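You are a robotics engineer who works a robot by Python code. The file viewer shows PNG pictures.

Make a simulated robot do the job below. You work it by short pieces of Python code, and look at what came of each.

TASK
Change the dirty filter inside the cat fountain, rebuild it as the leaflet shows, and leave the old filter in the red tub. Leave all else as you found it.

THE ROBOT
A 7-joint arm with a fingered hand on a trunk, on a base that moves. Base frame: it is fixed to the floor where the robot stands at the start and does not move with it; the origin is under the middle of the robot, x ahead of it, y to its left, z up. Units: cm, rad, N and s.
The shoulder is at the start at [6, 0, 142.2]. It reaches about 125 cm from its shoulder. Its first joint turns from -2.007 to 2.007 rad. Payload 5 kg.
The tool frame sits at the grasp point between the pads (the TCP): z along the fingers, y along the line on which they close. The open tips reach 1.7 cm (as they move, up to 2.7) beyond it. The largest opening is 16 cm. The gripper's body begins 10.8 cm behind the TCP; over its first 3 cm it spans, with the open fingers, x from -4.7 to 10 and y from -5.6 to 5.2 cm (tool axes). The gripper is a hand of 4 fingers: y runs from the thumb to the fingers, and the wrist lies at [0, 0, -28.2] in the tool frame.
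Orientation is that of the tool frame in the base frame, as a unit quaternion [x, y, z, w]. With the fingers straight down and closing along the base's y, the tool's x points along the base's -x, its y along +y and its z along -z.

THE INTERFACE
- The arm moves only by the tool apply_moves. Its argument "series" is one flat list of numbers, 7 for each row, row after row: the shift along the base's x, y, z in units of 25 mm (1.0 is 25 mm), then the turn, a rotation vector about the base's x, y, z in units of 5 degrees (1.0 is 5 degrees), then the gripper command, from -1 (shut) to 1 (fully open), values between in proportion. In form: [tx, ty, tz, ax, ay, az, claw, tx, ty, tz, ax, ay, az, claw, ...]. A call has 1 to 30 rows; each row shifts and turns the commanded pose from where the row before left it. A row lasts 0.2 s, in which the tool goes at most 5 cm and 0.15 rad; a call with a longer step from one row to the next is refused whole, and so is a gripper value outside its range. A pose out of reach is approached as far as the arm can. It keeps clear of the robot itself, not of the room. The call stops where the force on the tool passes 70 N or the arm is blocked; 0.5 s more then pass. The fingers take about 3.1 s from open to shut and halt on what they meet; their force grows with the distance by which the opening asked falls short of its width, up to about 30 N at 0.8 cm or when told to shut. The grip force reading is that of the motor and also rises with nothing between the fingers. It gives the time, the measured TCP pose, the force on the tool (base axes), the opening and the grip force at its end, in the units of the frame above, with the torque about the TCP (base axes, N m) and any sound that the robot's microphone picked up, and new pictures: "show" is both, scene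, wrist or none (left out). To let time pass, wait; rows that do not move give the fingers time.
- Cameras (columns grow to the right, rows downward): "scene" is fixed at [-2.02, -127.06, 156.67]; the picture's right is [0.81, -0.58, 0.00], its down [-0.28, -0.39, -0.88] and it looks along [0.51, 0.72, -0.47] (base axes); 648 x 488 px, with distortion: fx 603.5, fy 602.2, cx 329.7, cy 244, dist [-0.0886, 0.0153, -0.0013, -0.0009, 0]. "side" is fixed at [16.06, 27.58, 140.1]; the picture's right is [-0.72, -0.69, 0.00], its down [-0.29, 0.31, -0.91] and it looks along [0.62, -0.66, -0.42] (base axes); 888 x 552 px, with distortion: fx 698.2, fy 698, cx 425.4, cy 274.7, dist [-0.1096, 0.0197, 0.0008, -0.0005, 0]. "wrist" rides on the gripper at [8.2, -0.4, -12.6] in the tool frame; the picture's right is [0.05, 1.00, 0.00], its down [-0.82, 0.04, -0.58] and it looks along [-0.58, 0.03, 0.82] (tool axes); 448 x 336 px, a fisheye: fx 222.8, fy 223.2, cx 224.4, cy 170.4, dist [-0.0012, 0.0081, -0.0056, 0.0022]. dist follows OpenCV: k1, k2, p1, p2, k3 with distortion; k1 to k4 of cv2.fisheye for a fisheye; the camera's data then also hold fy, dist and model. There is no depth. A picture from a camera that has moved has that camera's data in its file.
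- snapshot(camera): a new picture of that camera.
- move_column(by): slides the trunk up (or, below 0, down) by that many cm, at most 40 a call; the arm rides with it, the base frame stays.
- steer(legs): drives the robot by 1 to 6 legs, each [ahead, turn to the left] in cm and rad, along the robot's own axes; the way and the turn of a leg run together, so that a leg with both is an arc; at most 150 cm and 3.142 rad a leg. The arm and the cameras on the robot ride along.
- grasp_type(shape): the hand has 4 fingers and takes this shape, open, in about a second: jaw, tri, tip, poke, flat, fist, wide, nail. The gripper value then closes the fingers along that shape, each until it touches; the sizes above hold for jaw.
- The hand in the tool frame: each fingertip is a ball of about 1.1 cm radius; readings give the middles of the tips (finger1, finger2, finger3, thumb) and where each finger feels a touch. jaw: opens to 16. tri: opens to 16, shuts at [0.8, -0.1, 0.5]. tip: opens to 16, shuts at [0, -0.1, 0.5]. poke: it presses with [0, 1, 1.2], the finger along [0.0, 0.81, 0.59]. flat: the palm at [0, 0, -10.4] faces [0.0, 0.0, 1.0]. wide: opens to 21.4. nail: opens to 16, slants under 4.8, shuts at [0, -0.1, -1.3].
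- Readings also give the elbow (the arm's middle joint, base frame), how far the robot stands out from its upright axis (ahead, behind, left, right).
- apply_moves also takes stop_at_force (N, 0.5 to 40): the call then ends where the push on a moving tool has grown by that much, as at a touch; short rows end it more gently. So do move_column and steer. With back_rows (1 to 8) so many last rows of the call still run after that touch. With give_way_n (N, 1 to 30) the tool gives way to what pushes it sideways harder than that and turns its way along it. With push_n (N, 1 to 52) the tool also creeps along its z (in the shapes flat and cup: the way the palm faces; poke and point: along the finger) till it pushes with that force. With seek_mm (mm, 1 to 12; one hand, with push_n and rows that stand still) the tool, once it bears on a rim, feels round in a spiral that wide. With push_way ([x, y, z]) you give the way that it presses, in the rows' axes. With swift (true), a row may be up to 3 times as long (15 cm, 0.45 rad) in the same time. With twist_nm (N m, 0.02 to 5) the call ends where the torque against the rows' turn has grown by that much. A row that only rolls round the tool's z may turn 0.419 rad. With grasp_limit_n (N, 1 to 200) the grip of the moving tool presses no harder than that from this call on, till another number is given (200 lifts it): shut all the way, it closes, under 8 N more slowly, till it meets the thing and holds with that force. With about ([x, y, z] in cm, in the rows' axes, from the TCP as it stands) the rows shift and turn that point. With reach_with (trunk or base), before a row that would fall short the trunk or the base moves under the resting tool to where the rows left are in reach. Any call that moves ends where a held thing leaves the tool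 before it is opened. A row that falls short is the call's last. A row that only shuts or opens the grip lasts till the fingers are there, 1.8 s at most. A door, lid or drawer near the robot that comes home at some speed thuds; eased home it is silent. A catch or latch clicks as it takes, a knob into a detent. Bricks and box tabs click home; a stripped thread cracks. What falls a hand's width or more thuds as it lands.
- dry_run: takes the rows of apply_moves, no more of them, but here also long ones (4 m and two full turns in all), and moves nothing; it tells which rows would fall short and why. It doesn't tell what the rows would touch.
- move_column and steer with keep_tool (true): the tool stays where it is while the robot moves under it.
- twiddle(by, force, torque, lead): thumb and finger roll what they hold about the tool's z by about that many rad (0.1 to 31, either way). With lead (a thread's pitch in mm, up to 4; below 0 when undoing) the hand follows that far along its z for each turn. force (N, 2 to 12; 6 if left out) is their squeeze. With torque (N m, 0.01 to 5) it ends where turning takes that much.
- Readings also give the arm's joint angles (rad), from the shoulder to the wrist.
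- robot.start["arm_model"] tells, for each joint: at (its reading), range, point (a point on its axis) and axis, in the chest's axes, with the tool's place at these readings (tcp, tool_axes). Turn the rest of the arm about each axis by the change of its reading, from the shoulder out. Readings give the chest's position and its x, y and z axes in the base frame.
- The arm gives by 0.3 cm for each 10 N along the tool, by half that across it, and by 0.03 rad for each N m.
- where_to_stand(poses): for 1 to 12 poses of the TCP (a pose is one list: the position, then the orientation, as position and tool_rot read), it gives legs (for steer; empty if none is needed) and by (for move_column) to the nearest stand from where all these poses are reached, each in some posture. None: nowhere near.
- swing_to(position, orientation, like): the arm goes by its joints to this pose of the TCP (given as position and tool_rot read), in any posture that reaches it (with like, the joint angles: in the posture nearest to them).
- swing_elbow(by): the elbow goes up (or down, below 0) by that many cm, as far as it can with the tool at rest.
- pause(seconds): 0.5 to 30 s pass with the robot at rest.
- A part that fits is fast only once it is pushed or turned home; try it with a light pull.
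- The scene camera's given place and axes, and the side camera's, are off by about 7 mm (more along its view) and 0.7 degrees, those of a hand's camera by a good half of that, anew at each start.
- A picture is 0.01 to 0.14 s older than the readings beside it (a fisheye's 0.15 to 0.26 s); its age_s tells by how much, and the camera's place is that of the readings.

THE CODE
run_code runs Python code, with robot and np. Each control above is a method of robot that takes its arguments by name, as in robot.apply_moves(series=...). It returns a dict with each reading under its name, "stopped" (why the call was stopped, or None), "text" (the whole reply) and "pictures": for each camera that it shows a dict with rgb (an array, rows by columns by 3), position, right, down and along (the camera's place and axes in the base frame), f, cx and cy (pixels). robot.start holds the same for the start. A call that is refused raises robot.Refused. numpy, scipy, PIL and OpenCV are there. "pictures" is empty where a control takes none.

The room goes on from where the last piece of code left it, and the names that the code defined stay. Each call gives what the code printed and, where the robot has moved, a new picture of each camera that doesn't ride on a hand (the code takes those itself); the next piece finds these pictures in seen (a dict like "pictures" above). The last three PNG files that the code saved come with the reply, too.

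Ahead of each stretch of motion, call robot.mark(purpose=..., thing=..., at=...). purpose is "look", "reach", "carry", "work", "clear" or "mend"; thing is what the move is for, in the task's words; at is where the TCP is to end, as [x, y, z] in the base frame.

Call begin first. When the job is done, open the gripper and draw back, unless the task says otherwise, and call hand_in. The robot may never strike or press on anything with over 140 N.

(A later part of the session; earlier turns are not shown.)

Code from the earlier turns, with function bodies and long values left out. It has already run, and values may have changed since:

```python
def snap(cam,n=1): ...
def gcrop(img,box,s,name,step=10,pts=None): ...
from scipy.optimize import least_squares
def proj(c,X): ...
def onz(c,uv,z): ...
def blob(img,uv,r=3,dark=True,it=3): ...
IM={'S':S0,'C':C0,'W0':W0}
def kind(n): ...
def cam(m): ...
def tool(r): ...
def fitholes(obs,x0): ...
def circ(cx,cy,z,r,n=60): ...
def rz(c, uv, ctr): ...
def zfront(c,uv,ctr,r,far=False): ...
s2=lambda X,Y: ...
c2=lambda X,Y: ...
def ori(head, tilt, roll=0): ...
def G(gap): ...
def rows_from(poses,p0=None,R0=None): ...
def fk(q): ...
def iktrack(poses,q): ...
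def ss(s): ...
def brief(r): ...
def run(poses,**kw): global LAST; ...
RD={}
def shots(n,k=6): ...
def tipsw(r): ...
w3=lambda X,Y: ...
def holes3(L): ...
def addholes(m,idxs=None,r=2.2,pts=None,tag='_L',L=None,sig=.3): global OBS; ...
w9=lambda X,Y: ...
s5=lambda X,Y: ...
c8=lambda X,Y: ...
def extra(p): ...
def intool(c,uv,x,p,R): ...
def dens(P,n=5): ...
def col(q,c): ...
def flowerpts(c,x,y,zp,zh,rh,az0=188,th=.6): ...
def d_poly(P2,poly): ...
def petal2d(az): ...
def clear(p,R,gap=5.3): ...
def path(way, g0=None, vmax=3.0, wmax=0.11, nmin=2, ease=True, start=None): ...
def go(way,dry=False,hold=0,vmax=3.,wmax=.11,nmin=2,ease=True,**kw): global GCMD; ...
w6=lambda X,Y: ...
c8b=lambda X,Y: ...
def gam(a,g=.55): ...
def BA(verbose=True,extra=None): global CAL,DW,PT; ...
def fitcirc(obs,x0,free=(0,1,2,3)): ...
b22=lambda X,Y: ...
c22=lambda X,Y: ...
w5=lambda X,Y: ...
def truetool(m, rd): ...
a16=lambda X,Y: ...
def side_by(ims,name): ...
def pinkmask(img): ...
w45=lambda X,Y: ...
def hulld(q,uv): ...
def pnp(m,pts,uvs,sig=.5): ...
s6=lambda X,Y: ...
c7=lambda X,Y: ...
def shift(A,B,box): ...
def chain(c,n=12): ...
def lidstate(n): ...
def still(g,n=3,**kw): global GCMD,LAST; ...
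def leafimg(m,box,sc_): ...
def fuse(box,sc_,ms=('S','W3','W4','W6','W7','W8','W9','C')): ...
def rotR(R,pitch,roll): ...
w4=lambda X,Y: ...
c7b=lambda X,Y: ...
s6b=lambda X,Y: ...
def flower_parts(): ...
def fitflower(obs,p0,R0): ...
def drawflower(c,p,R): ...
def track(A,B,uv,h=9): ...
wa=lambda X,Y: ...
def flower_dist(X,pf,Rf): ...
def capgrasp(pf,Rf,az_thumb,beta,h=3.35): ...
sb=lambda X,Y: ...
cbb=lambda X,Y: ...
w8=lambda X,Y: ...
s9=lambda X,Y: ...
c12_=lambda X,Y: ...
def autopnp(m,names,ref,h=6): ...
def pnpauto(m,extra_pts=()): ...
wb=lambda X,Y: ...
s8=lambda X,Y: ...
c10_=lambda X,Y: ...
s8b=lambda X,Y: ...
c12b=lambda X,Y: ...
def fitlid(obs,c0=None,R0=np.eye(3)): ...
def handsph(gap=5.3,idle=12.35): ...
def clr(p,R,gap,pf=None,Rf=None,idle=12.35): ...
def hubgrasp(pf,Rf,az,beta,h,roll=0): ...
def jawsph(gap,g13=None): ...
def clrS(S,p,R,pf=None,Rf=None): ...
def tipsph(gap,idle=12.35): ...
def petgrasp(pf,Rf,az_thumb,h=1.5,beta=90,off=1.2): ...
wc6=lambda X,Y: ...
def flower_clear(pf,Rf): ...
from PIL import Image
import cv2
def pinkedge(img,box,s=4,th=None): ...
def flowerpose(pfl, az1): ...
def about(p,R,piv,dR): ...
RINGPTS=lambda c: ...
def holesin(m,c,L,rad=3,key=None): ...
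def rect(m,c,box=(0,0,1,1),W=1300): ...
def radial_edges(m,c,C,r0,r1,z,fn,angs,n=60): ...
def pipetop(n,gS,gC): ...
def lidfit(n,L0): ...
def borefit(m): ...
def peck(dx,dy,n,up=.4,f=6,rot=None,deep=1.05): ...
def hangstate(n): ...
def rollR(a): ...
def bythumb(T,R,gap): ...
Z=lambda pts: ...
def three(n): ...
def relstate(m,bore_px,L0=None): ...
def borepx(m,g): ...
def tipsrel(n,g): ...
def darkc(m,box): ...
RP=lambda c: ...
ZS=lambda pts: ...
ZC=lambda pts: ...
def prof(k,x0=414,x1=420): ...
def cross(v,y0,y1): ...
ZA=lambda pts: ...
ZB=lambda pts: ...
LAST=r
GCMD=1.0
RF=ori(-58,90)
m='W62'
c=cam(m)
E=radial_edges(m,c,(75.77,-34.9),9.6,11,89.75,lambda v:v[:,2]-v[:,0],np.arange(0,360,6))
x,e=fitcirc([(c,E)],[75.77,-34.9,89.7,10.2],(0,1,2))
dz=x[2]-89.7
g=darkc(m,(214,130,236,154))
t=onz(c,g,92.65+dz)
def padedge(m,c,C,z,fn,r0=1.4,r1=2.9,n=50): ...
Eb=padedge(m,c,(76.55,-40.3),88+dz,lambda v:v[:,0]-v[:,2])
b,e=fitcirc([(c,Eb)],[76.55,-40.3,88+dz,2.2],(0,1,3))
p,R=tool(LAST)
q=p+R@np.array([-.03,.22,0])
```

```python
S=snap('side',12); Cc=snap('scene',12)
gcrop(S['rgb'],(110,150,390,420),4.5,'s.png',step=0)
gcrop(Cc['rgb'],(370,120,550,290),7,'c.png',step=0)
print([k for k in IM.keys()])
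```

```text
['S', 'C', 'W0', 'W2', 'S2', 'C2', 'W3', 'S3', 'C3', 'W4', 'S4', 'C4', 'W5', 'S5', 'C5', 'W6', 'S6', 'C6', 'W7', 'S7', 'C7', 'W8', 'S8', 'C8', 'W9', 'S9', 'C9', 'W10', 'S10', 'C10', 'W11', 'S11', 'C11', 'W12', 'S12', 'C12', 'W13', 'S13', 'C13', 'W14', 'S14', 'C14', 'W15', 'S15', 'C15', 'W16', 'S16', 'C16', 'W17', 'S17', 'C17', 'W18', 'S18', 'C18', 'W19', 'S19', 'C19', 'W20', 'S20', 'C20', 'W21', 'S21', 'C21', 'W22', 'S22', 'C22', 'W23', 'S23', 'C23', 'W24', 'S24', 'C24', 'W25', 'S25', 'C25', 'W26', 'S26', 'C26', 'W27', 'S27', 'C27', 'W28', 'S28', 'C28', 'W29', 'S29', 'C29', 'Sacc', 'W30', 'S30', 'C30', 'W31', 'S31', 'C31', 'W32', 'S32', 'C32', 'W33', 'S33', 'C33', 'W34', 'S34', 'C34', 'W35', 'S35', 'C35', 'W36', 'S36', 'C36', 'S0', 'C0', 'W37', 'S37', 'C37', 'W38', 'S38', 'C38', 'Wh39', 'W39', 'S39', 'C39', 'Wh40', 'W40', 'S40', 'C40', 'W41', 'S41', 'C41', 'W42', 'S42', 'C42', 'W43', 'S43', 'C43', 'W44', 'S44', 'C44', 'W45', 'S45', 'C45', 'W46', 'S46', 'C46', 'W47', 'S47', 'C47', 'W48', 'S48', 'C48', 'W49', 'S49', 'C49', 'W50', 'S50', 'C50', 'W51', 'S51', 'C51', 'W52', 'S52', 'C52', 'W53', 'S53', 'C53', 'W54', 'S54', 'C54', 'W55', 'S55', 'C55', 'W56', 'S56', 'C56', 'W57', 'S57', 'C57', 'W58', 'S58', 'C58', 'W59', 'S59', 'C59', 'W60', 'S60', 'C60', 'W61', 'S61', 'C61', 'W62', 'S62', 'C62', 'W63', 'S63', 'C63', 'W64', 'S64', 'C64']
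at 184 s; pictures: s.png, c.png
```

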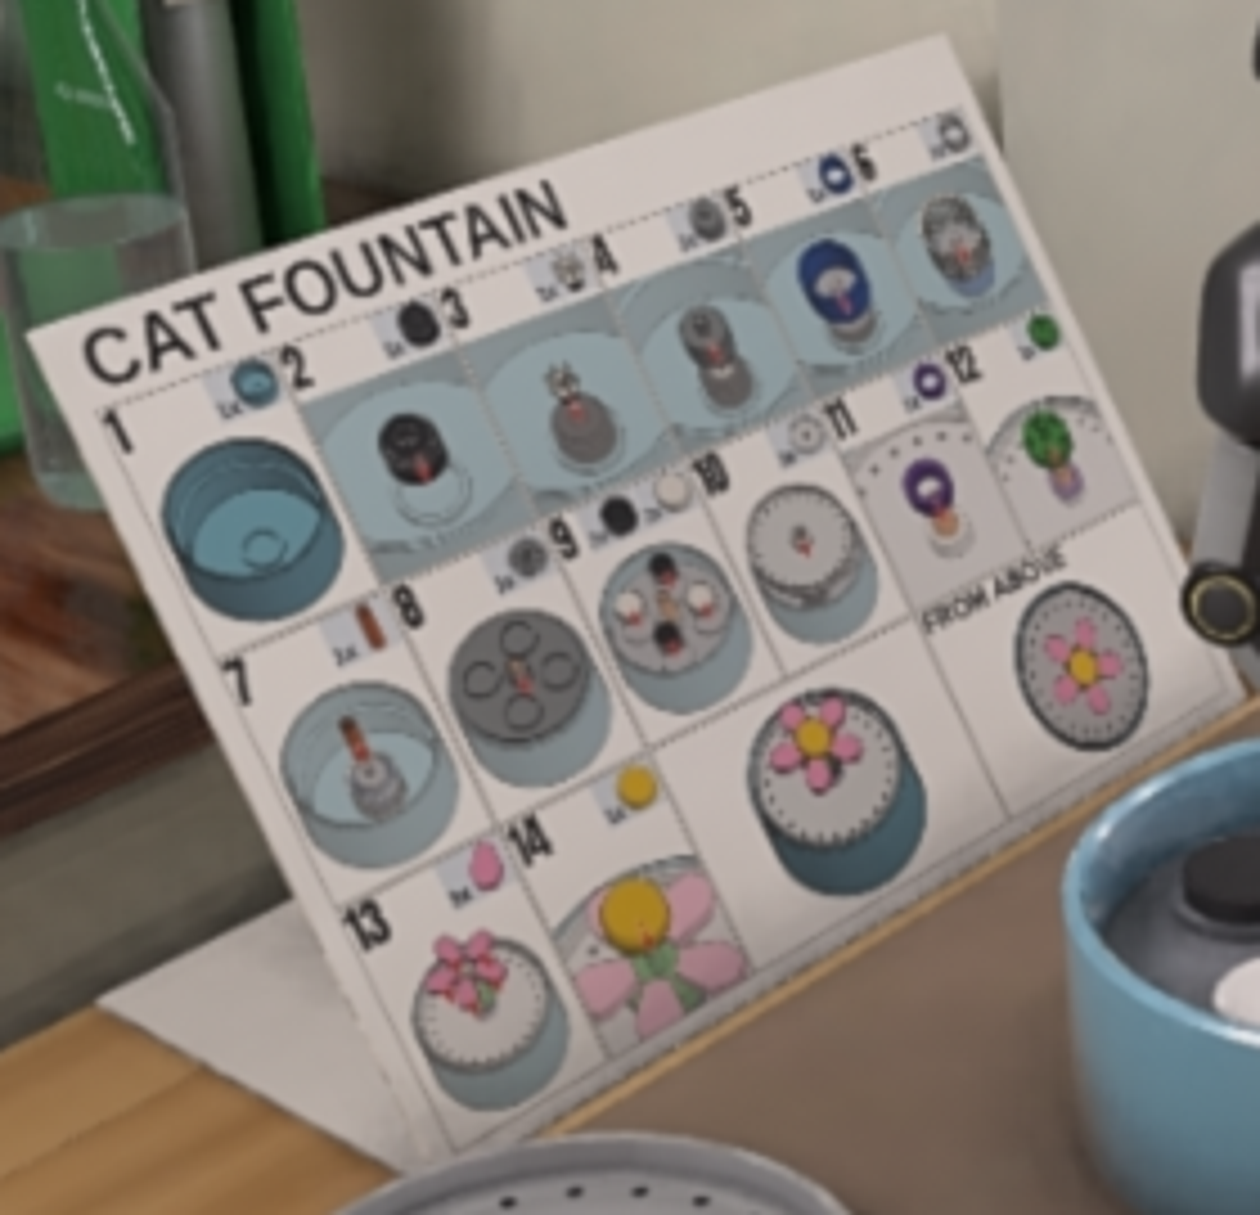

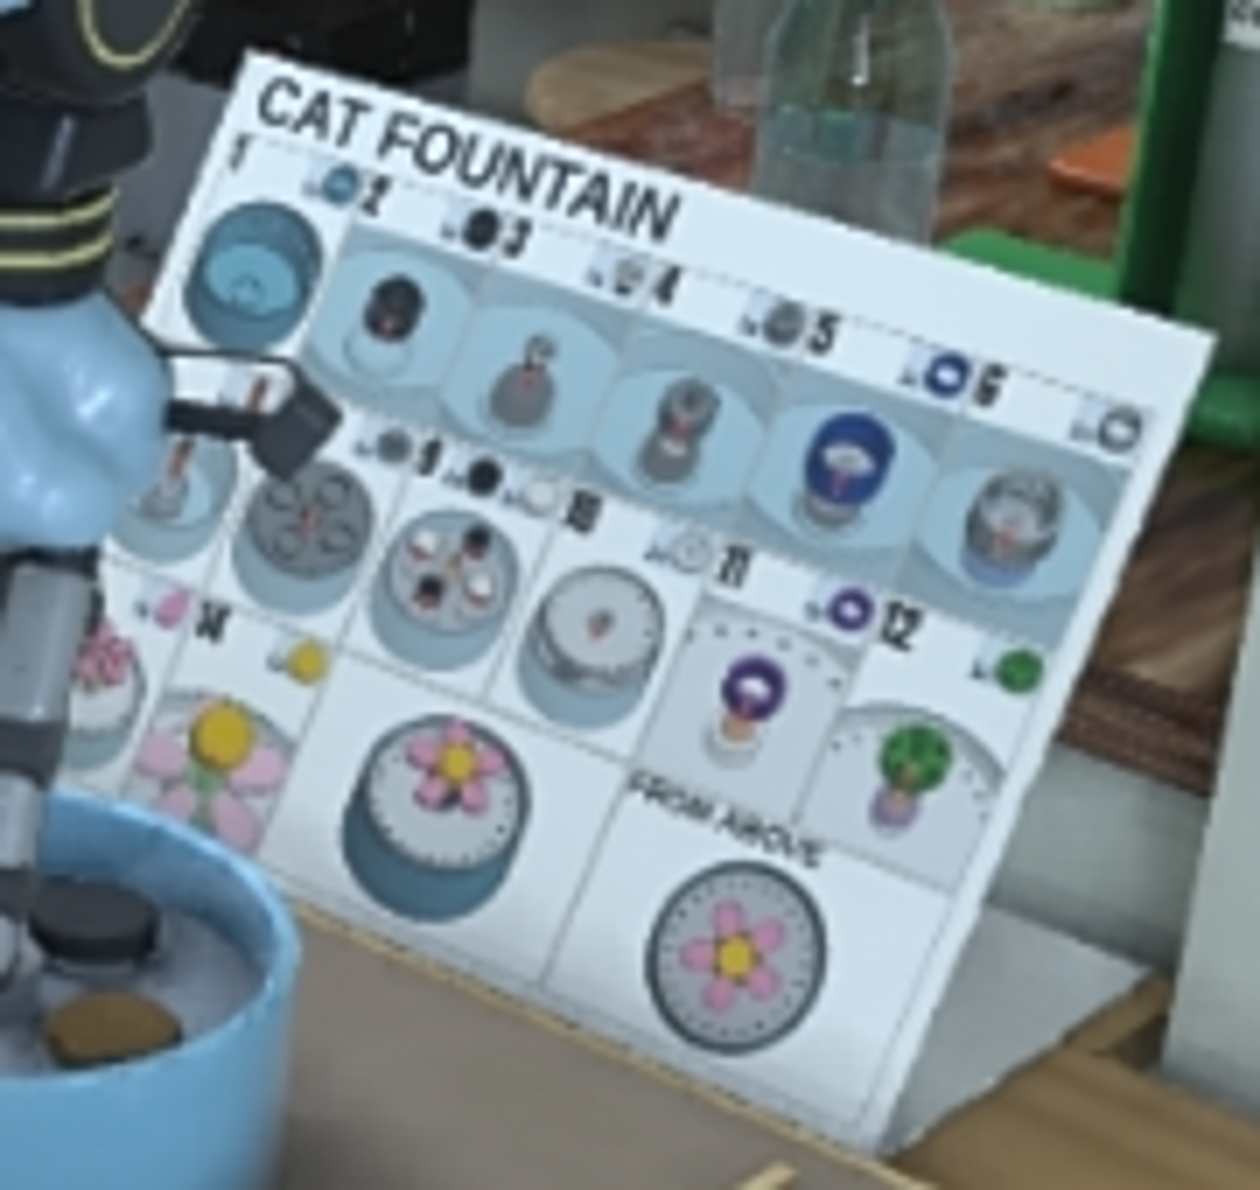

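```python
def reg(a,b,box,key='rgb'):
    x0,y0,x1,y1=box
    A=cv2.cvtColor(IM[a]['rgb'],cv2.COLOR_RGB2GRAY).astype(np.float32); B=cv2.cvtColor(IM[b]['rgb'],cv2.COLOR_RGB2GRAY).astype(np.float32)
    T=A[y0:y1,x0:x1]; ys,xs=np.mgrid[y0:y1,x0:x1].astype(np.float32)
    from scipy.ndimage import map_coordinates
    def f(v):
        W=map_coordinates(B,[ys+v[1],xs+v[0]],order=3); return (W*v[2]+v[3]-T).ravel()
    s=least_squares(f,[0.01,0.01,1,0],loss='soft_l1',f_scale=4,diff_step=None); return np.round(s.x[:2],2),round(float(np.std(s.fun)),1)
for n in range(54,65):
    r=RD.get(n)
    print(n,r['t'] if r else None,r['position'],r['wrist_force'],r['finger_gap'],r['grasp_force'],'| white',reg('S64','S%d'%n,(378,358,416,380)),'blackL',reg('S64','S%d'%n,(368,332,405,360)),'bowl',reg('S64','S%d'%n,(350,385,480,436)))
gcrop(IM['S64']['rgb'],(340,290,500,440),7,'s.png')
```

```text
54 153.4 [59.65, -35.28, 84.58] [-0.4, 0.5, 0.1] 3.4 9.6 | white (array([4.47, 0.02]), 58.3) blackL (array([ 0.58, -0.02]), 18.0) bowl (array([-0.11,  0.  ]), 8.7)
55 155.3 [59.61, -35.1, 83.15] [-0.6, 0.9, 1.1] 3.38 9.9 | white (array([ 2.92, -1.54]), 56.1) blackL (array([-0.26, -3.84]), 17.6) bowl (array([-0.21,  0.  ]), 12.0)
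56 157.0 [59.61, -35.11, 83.11] [0.7, 0.3, -0.2] 5.25 0.1 | white (array([11.8 , -0.47]), 56.3) blackL (array([0.1, 0.5]), 19.1) bowl (array([-0.02,  0.02]), 12.8)
57 161.2 [75.81, -34.84, 92.94] [1.0, 0.4, 0.8] 5.02 0.0 | white (array([ 7.35, -4.74]), 48.7) blackL (array([-0.49,  3.18]), 17.6) bowl (array([0.01, 0.01]), 0.7)
58 164.8 [75.84, -35.09, 90.7] [-0.7, 1.8, 1.0] 3.22 7.6 | white (array([ 0.99, -2.19]), 53.1) blackL (array([-0.65, -1.02]), 18.1) bowl (array([0.01, 0.01]), 0.7)
59 166.6 [75.77, -34.89, 91.51] [0.8, -0.8, -1.4] 2.82 4.9 | white (array([ 0.42, -0.31]), 58.1) blackL (array([-3.55,  1.04]), 16.9) bowl (array([0.01, 0.01]), 0.7)
60 169.3 [75.63, -34.83, 96.58] [0.9, 0.1, -2.2] 2.69 7.9 | white (array([-0.11,  0.04]), 9.7) blackL (array([0.75, 1.1 ]), 16.6) bowl (array([0.01, 0.01]), 0.7)
61 174.7 [82.86, -7.81, 84.39] [-0.9, -0.3, 0.2] 2.66 7.3 | white (array([0.28, 0.03]), 8.3) blackL (array([-0.06,  0.36]), 8.4) bowl (array([0.26, 0.  ]), 7.4)
62 181.4 [75.54, -34.97, 95.37] [0.1, -0.6, 0.1] 0.0 0.0 | white (array([-0.01, -0.06]), 5.1) blackL (array([0.01, 0.01]), 1.1) bowl (array([0.01, 0.01]), 0.7)
63 183.7 [75.56, -35.01, 94.36] [-0.4, -0.5, 5.8] 0.0 12.5 | white (array([-0.,  0.]), 0.6) blackL (array([0.01, 0.01]), 0.6) bowl (array([0.01, 0.01]), 0.6)
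64 183.7 [75.56, -35.01, 94.36] [-0.4, -0.5, 5.8] 0.0 12.5 | white (array([0., 0.]), 0.0) blackL (array([0., 0.]), 0.0) bowl (array([0., 0.]), 0.0)
at 184 s; pictures: s.png
```

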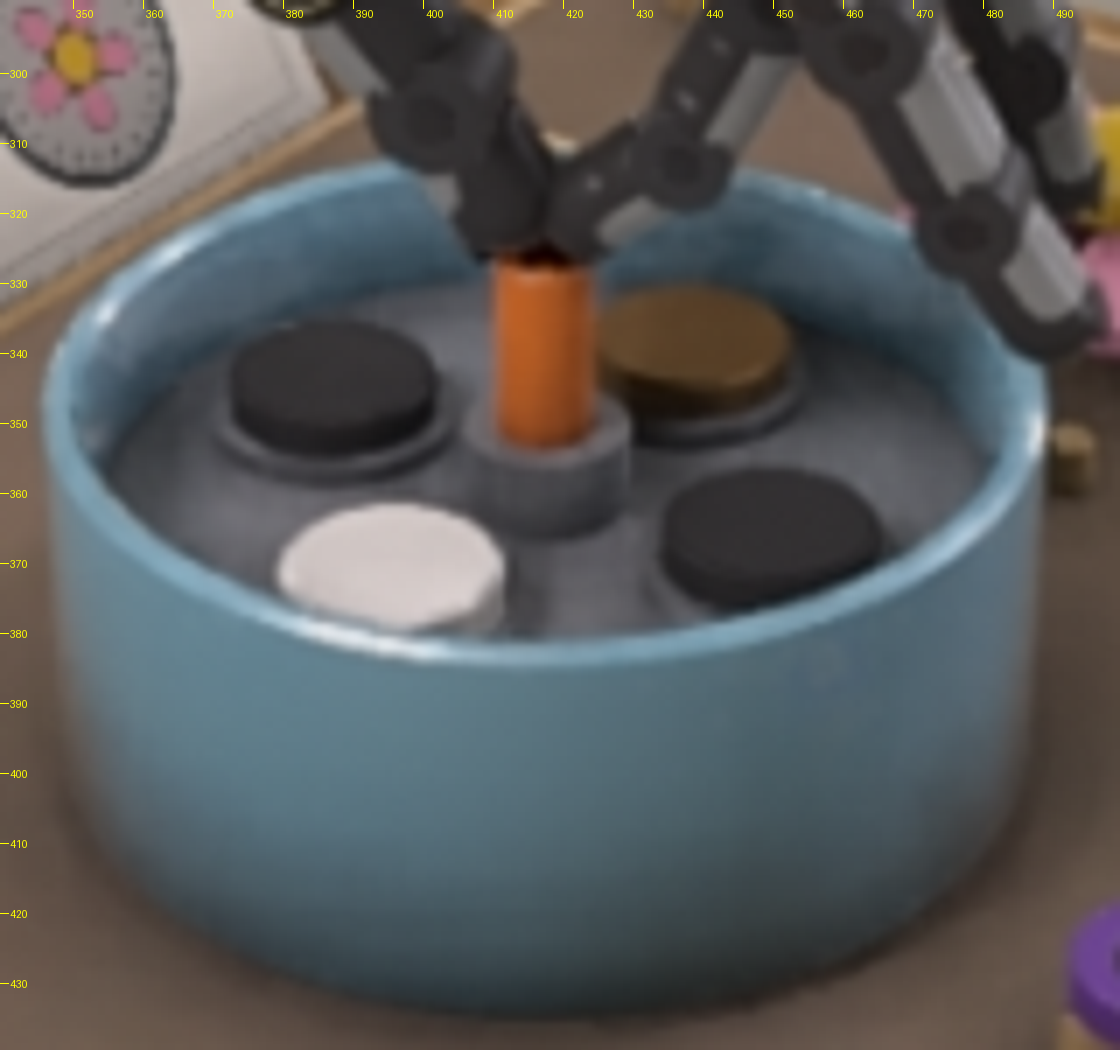

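```python
ims=[gcrop(IM['S%d'%n]['rgb'],(402,314,434,370),14,None,step=5) for n in (61,62,64)]
W=sum(i.width for i in ims); o=Image.new('RGB',(W,ims[0].height)); x=0
for i in ims: o.paste(i,(x,0)); x+=i.width
o.save('s.png')
for n in (57,61,62,63,64):
    a=IM['S%d'%n]['rgb'].astype(float)
    print(n,np.round(a[319:331,416:419,0].mean(1)))
```

```text
57 [ 55. 101. 119. 110.  81.  55.  47.  49.  76. 108.  99.  75.]
61 [ 79.  83.  97. 110.  85.  56.  49.  83. 150. 173. 155. 139.]
62 [ 89.  90.  93.  81.  62.  54.  56.  72. 131. 189. 185. 175.]
63 [ 34.  34.  36.  39.  43.  38.  25.  23.  51. 115. 173. 177.]
64 [ 34.  35.  36.  39.  43.  38.  25.  23.  51. 115. 173. 178.]
at 184 s; pictures: s.png
```

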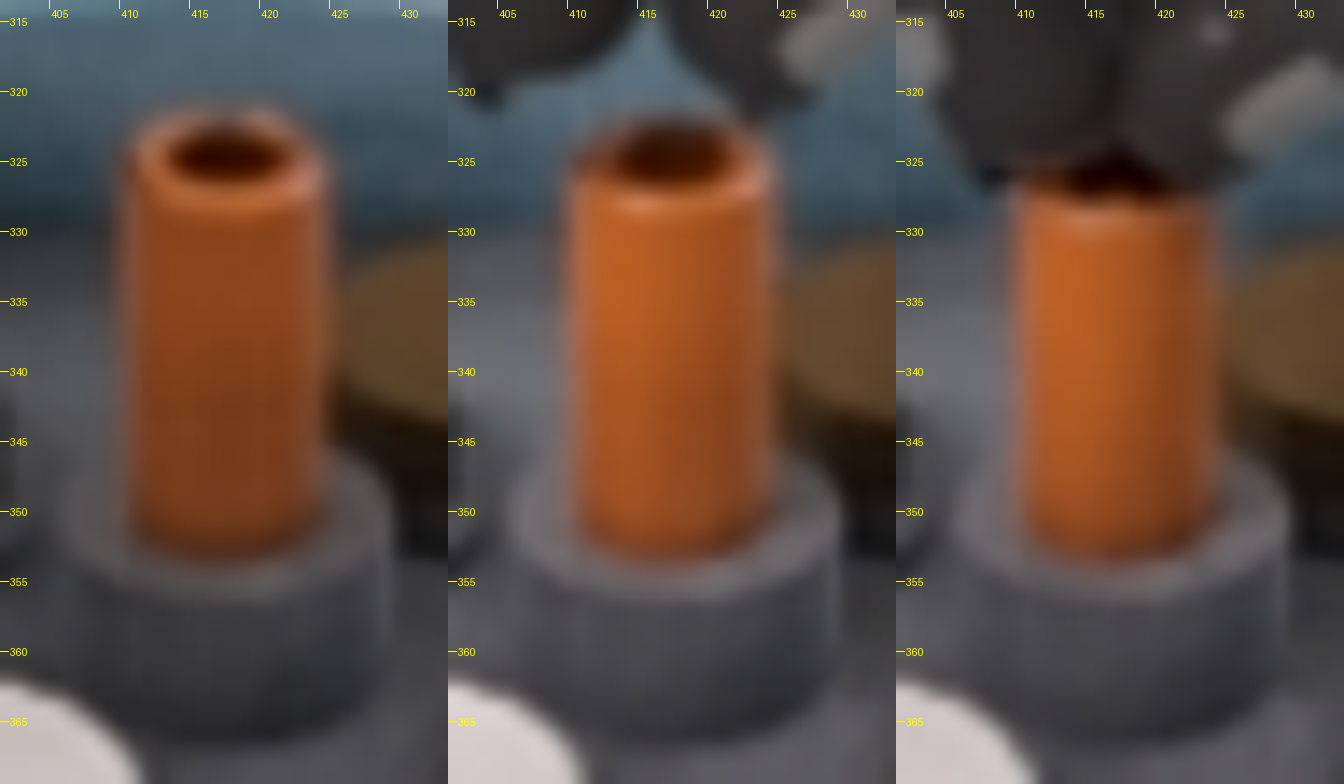

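```python
p,R=tool(LAST)
robot.mark(purpose='clear',thing='pipe',at=[75.6,-35.0,95.2])
r=go([(p+[0,0,.5],RF,G(0.6)),(np.array([75.6,-35.0,95.2]),RF,G(3.2))],vmax=.5,nmin=4,hold=1)
shots(65)
ims=[gcrop(IM['S%d'%n]['rgb'],(402,314,434,370),14,None,step=5) for n in (62,64,65)]
W=sum(i.width for i in ims); o=Image.new('RGB',(W,ims[0].height)); x=0
for i in ims: o.paste(i,(x,0)); x+=i.width
o.save('s.png')
for n in (61,62,64,65):
    a=IM['S%d'%n]['rgb'].astype(float)
    print(n,np.round(a[319:331,416:419,0].mean(1)))
gcrop(gam(IM['W65']['rgb'],.7),(150,80,300,200),7,'w.png')
```

```text
stopped : None | t : 185.2 | position : [75.62, -35.06, 95.03] | tool_rot : [0.874, -0.485, 0.0, 0.0] | wrist_force : [0.9, -0.3, 0.0] | torque : [-0.01, -0.03, 0.01] | finger_gap : 2.96 | grasp_force : 0.2 | fingertips : [[3.03, 12.42, -1.36], [-0.09, 2.52, 0.73], [-3.02, 12.33, -1.24], [-0.06, -2.85, 0.45]] | joint angles : [0.997, 1.428, 0.948, 1.36, 1.883, -1.007, -0.333] | joints allow a turn about the tool's z of : [3.84, -2.618] | chest position : [0.08, -0.02, 142.03] | 
  err to goal [ 0.02 -0.06 -0.17] [ 0.     0.    -0.054]
61 [ 79.  83.  97. 110.  85.  56.  49.  83. 150. 173. 155. 139.]
62 [ 89.  90.  93.  81.  62.  54.  56.  72. 131. 189. 185. 175.]
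64 [ 34.  35.  36.  39.  43.  38.  25.  23.  51. 115. 173. 178.]
65 [ 85.  85.  88. 104. 120. 101.  83.  79.  92. 144. 193. 189.]
at 185 s; pictures: scene, side, s.png, w.png
```

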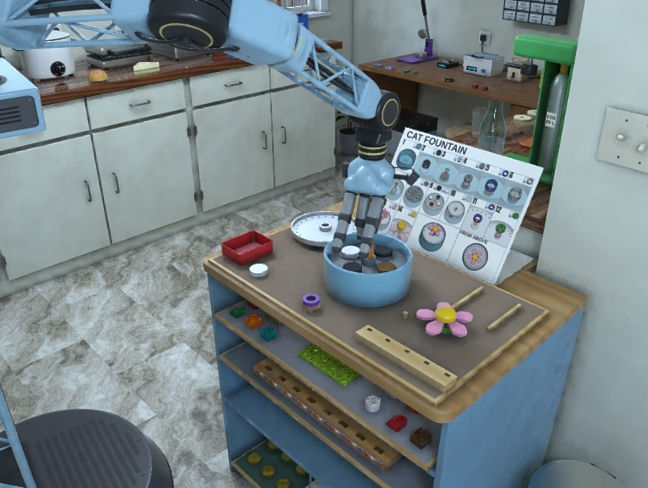

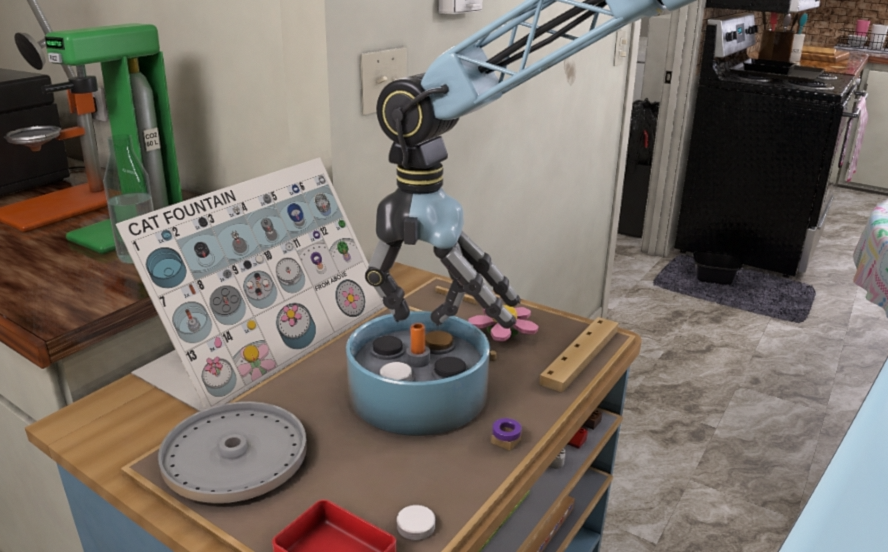

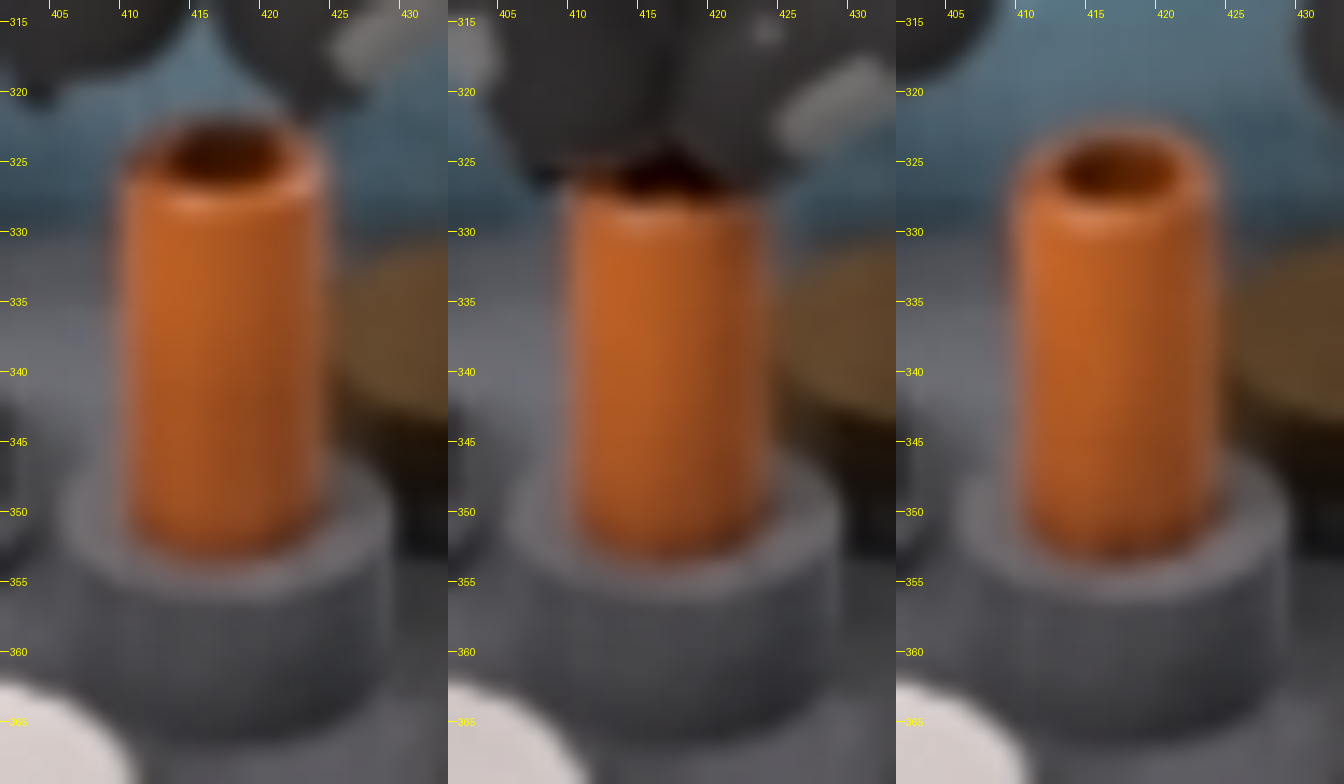

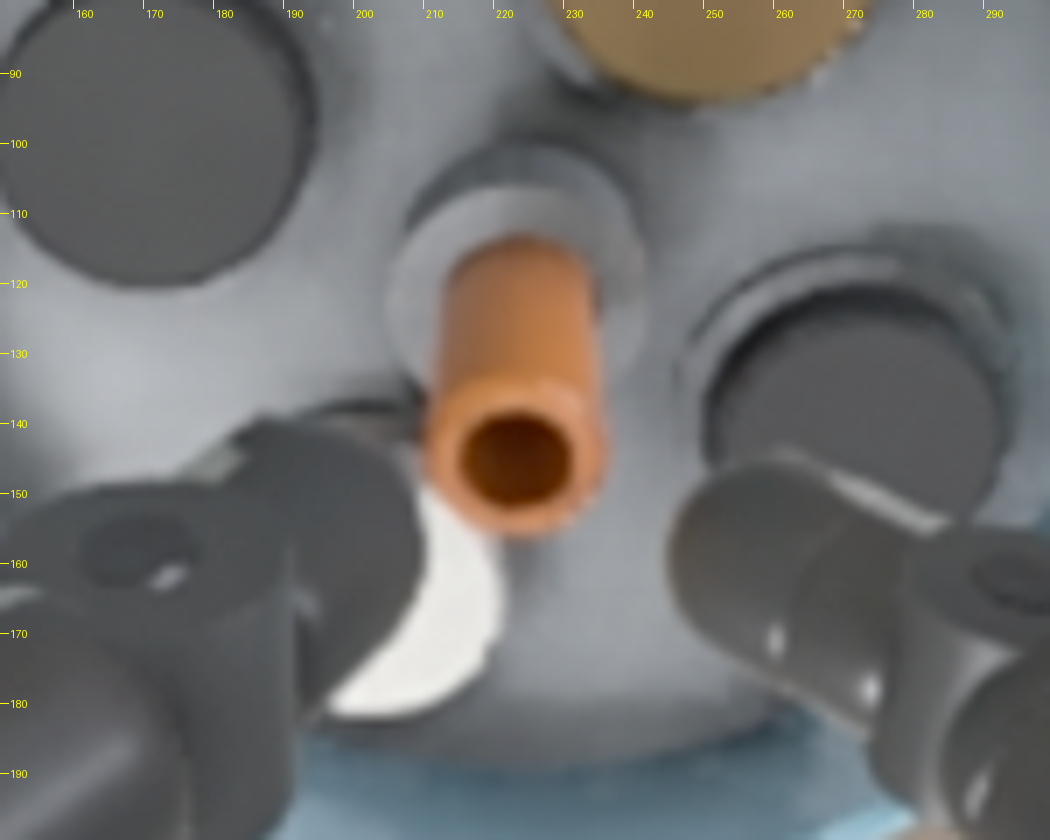

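```python
print(pipetop(65,(417.3,325.7),(368.2,239.6)), pipetop(61,(417.3,324.7),(368.2,239.6)))
c=cam('W65'); b=blob(IM['W65']['rgb'],np.array((223,145.)),7); print(b)
p,R=tool(LAST)
for z in (92.4,92.5,92.6):
    X=onz(c,b,z); print(z,X.round(2),(R.T@(X-p)).round(2))
```

```text
(array([ 75.86, -34.67,  92.52]), array([416.1, 326. ]), array([368.2, 240.1]), [[0.1, 0.1], [0.0, -0.1]]) (array([ 75.83, -34.91,  92.65]), array([417.5, 324.8]), array([368.8, 240. ]), [[-0.0, -0.0], [-0.0, 0.0]])
[223.843 143.25 ]
92.4 [ 75.77 -34.9   92.4 ] [-0.06 -0.21  2.63]
92.5 [ 75.8  -34.94  92.5 ] [-0.   -0.22  2.53]
92.6 [ 75.83 -34.99  92.6 ] [ 0.05 -0.22  2.43]
at 185 s; pictures: none, as the robot has not moved
```

```python
PP=np.array([75.78,-34.96,92.2])
robot.mark(purpose='reach',thing='pipe',at=PP.tolist())
r=go([(np.array([75.76,-34.97,94.0]),RF,G(3.2)),(PP,RF,G(3.0))],vmax=.9,nmin=4,stop_at_force=3)
r=robot.apply_moves(series=[0,0,0,0,0,0,G(1.5)]*4,grasp_limit_n=7); LAST=r; GCMD=G(1.5); brief(r)
shots(66)
gcrop(gam(IM['W66']['rgb'],.7),(150,100,300,220),7,'w.png')
gcrop(IM['S66']['rgb'],(370,290,510,380),9,'s.png')
```

```text
stopped : None | t : 186.8 | position : [75.67, -35.08, 92.08] | tool_rot : [0.874, -0.485, 0.0, 0.0] | wrist_force : [0.1, -1.1, 0.2] | torque : [-0.03, 0.02, -0.02] | finger_gap : 3.05 | grasp_force : 0.1 | fingertips : [[3.03, 12.42, -1.36], [-0.09, 2.52, 0.73], [-3.04, 12.12, -1.26], [-0.06, -2.85, 0.45]] | joint angles : [0.981, 1.466, 0.929, 1.326, 1.868, -0.986, -0.337] | joints allow a turn about the tool's z of : [3.84, -2.618] | chest position : [0.09, -0.02, 142.03] | 
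  err to goal [-0.11 -0.12 -0.12] [ 0.     0.    -0.054]
stopped : None | t : 188.9 | position : [75.67, -35.06, 92.11] | tool_rot : [0.874, -0.485, 0.0, 0.0] | wrist_force : [-0.5, 0.1, 0.5] | mean force : [-0.01, -0.03, 0.0] | torque : [-0.03, 0.03, 0.0] | finger_gap : 1.55 | grasp_force : 2.1 | fingertips : [[2.91, 11.22, -0.52], [-0.04, 1.73, 0.66], [-2.98, 10.94, -0.39], [0.11, -2.11, 0.38]] | touch : [None, [-0.09, 0.9, 0.61], None, [0.01, -1.13, 0.41]] | joint angles : [0.981, 1.466, 0.929, 1.328, 1.868, -0.986, -0.337] | joints allow a turn about the tool's z of : [3.84, -2.618] | chest position : [0.08, -0.02, 142.03] |
at 189 s; pictures: scene, side, w.png, s.png
```

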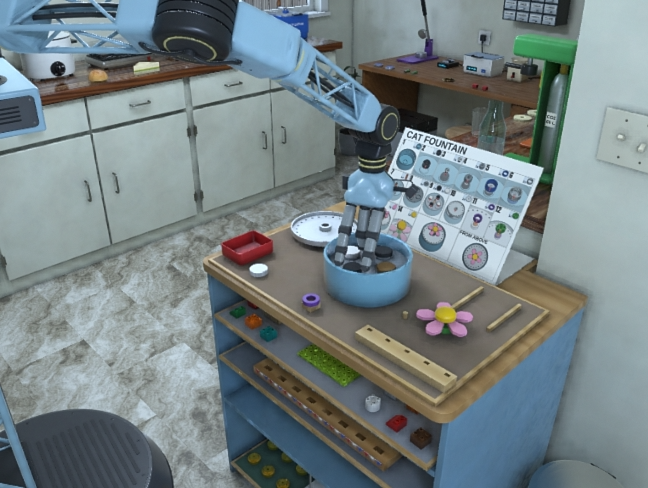

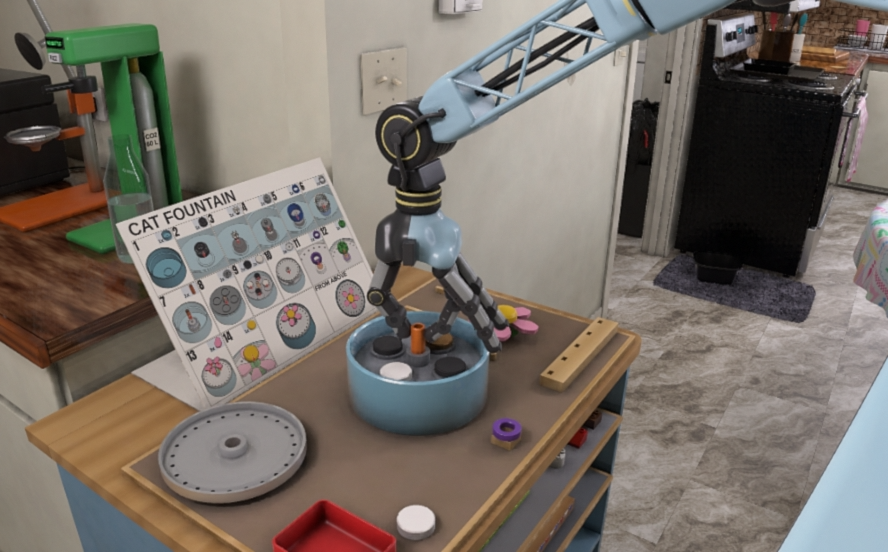

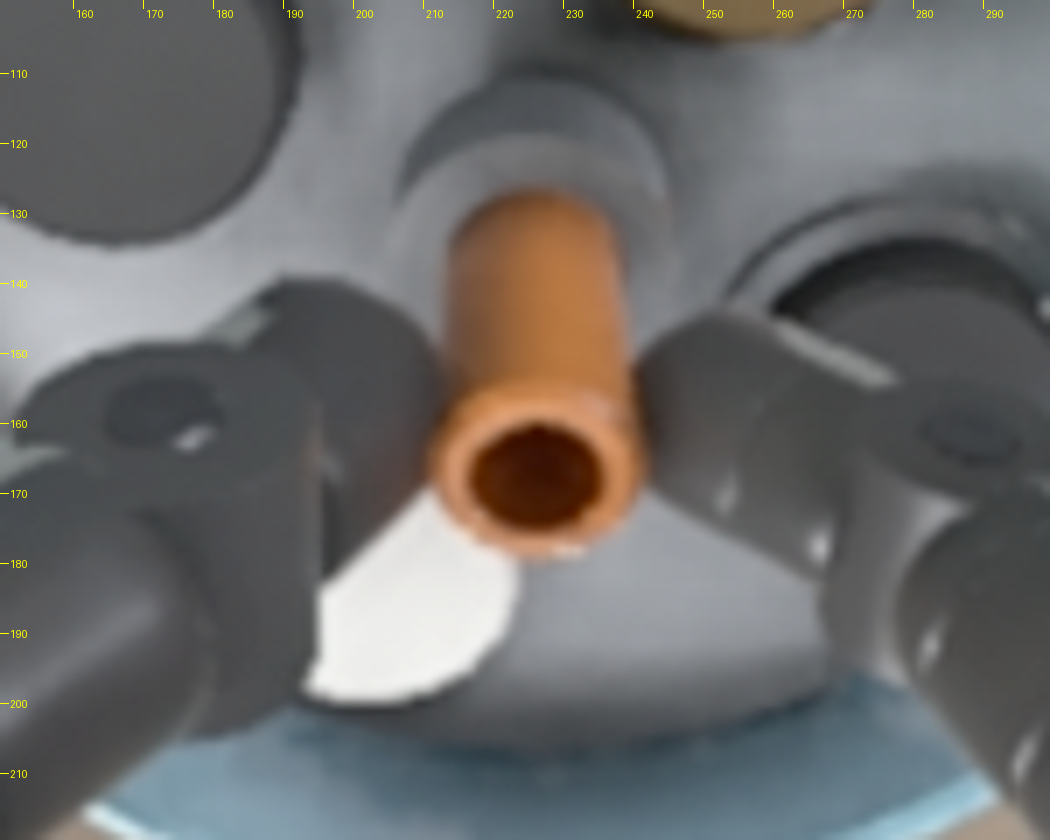

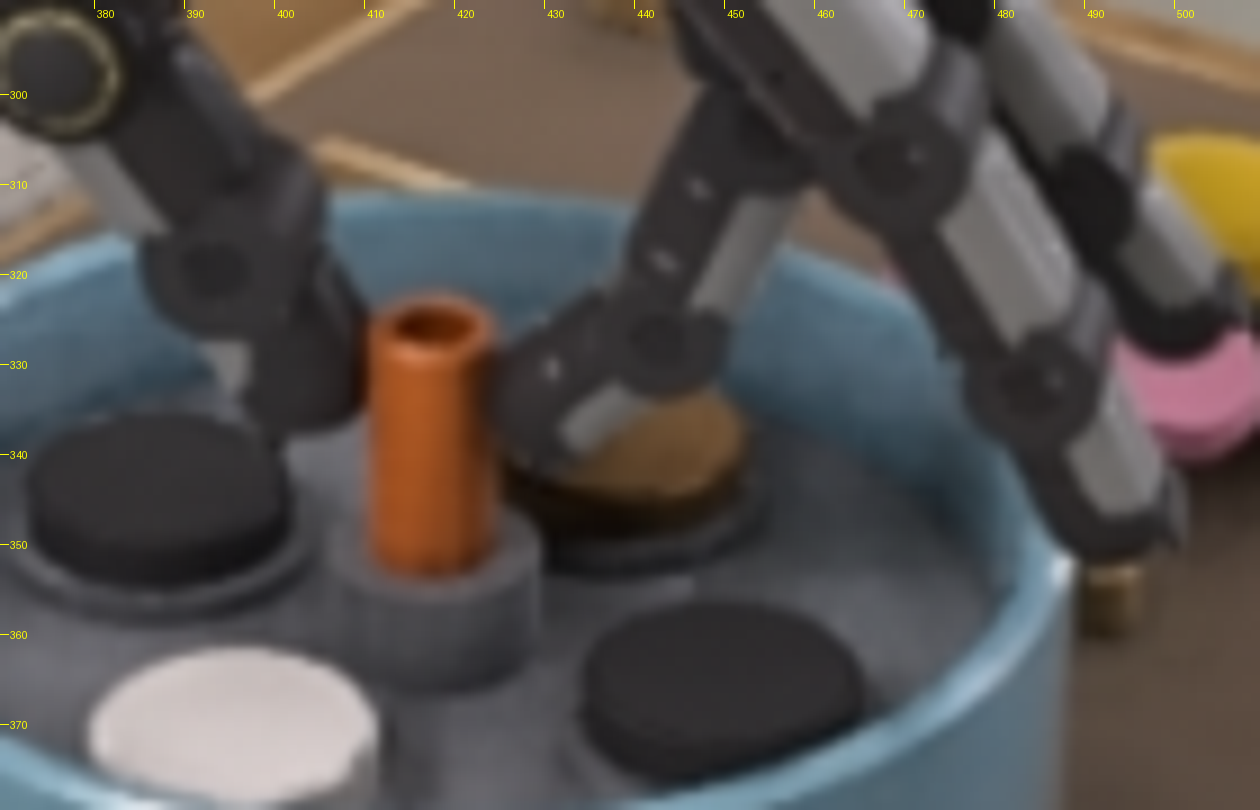

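```python
robot.mark(purpose='work',thing='pipe (light test pull)',at=[75.67,-35.06,92.35])
r=robot.apply_moves(series=[0,0,0,0,0,0,G(0.8)]*3,grasp_limit_n=7); LAST=r; GCMD=G(0.8); brief(r)
r=robot.apply_moves(series=[0,0,.04/2.5,0,0,0,GCMD]*5+[0,0,0,0,0,0,GCMD]*4,stop_at_force=3); LAST=r; brief(r)
shots(67)
for n in (65,66,67):
    a=IM['S%d'%n]['rgb'].astype(float)
    print(n,np.round(a[319:331,416:419,0].mean(1)),reg('S65','S%d'%n,(411,321,423,331)))
```

```text
stopped : None | t : 189.8 | position : [75.67, -35.06, 92.11] | tool_rot : [0.874, -0.485, 0.0, 0.0] | wrist_force : [0.0, -0.3, 0.1] | mean force : [0.0, -0.32, 0.18] | torque : [-0.02, 0.01, 0.0] | finger_gap : 1.51 | grasp_force : 7.1 | fingertips : [[2.98, 10.49, 0.14], [-0.02, 1.66, 0.55], [-3.06, 10.05, 0.2], [0.11, -2.11, 0.38]] | touch : [None, [0.03, 0.95, 0.6], None, [0.08, -1.11, 0.41]] | joint angles : [0.981, 1.466, 0.929, 1.328, 1.868, -0.986, -0.337] | joints allow a turn about the tool's z of : [3.84, -2.618] | chest position : [0.09, -0.02, 142.03] | 
stopped : None | t : 191.8 | position : [75.76, -35.02, 92.31] | tool_rot : [0.874, -0.485, 0.0, 0.0] | wrist_force : [-0.5, -0.7, 0.7] | mean force : [-0.12, 0.31, -0.09] | torque : [-0.02, 0.01, 0.0] | finger_gap : 1.5 | grasp_force : 7.3 | fingertips : [[3.01, 10.16, 0.18], [-0.02, 1.66, 0.55], [-2.92, 9.85, 0.46], [0.11, -2.11, 0.38]] | touch : [None, [0.02, 0.95, 0.56], None, [0.11, -1.13, 0.37]] | joint angles : [0.981, 1.463, 0.93, 1.33, 1.869, -0.988, -0.337] | joints allow a turn about the tool's z of : [3.84, -2.618] | chest position : [0.09, -0.02, 142.03] | 
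65 [ 85.  85.  88. 104. 120. 101.  83.  79.  92. 144. 193. 189.] (array([0., 0.]), 0.0)
66 [ 81.  80.  86. 108. 130. 103.  78.  75.  91. 145. 188. 180.] (array([ 0.25, -0.04]), 9.4)
67 [ 82.  92. 114. 124.  99.  80.  76. 102. 169. 200. 180. 169.] (array([ 0.58, -1.15]), 10.8)
at 192 s; pictures: scene, side
```

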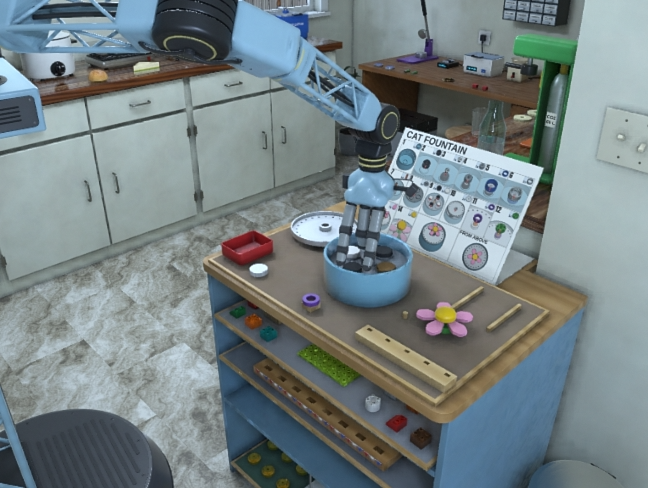

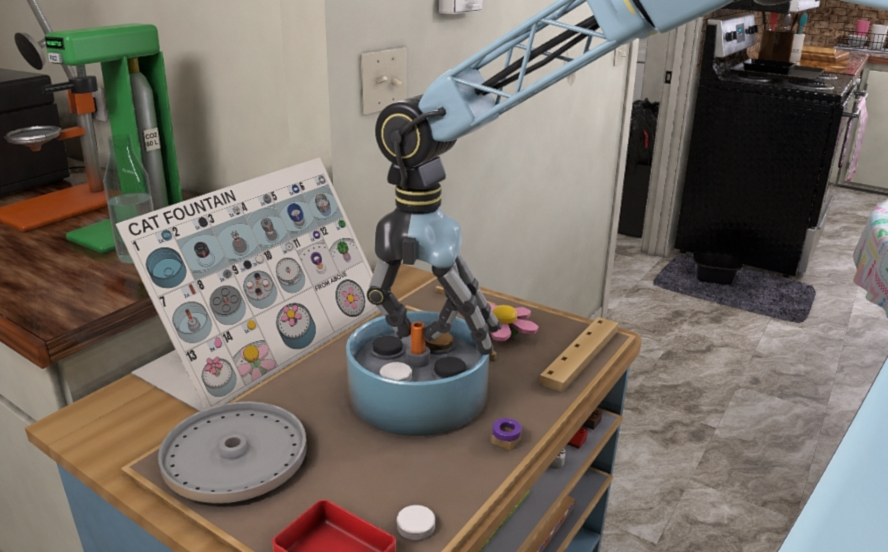

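```python
r=robot.pause(seconds=1.5); LAST=r; brief(r)
for n in sorted(RD):
    r=RD[n]
    extra={k:v for k,v in r.items() if k not in ('text','pictures','chest axes','stands out','robot x, y, heading','shape','elbow','trunk travel left (down, up)','joint angles','joints allow a turn about the tool\'s z of','chest position','fingertips','touch','tool_rot','torque','t','position','wrist_force','finger_gap','grasp_force') and v is not None}
    print(n,r['t'],r['position'],r['wrist_force'],r['finger_gap'],r['grasp_force'],{k:(v if not isinstance(v,str) else v[:40]) for k,v in extra.items()})
```

```text
stopped : None | t : 193.3 | position : [75.78, -34.99, 92.43] | tool_rot : [0.874, -0.485, 0.0, 0.0] | wrist_force : [-0.2, 0.0, -1.0] | mean force : [-0.15, -0.35, 0.03] | torque : [-0.01, 0.03, 0.0] | finger_gap : 1.5 | grasp_force : 6.8 | fingertips : [[3.01, 10.16, 0.18], [-0.02, 1.66, 0.55], [-2.92, 9.85, 0.46], [0.11, -2.11, 0.38]] | touch : [None, [0.03, 0.91, 0.57], None, [0.02, -1.08, 0.38]] | joint angles : [0.979, 1.463, 0.93, 1.328, 1.869, -0.99, -0.337] | chest position : [0.09, -0.02, 142.03] | 
Traceback (most recent call last):
  File "code135", line 2, in <module>
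    for n in sorted(RD):
             ~~~~~~^^^^
TypeError: '<' not supported between instances of 'str' and 'int'
at 193 s; pictures: scene, side
```

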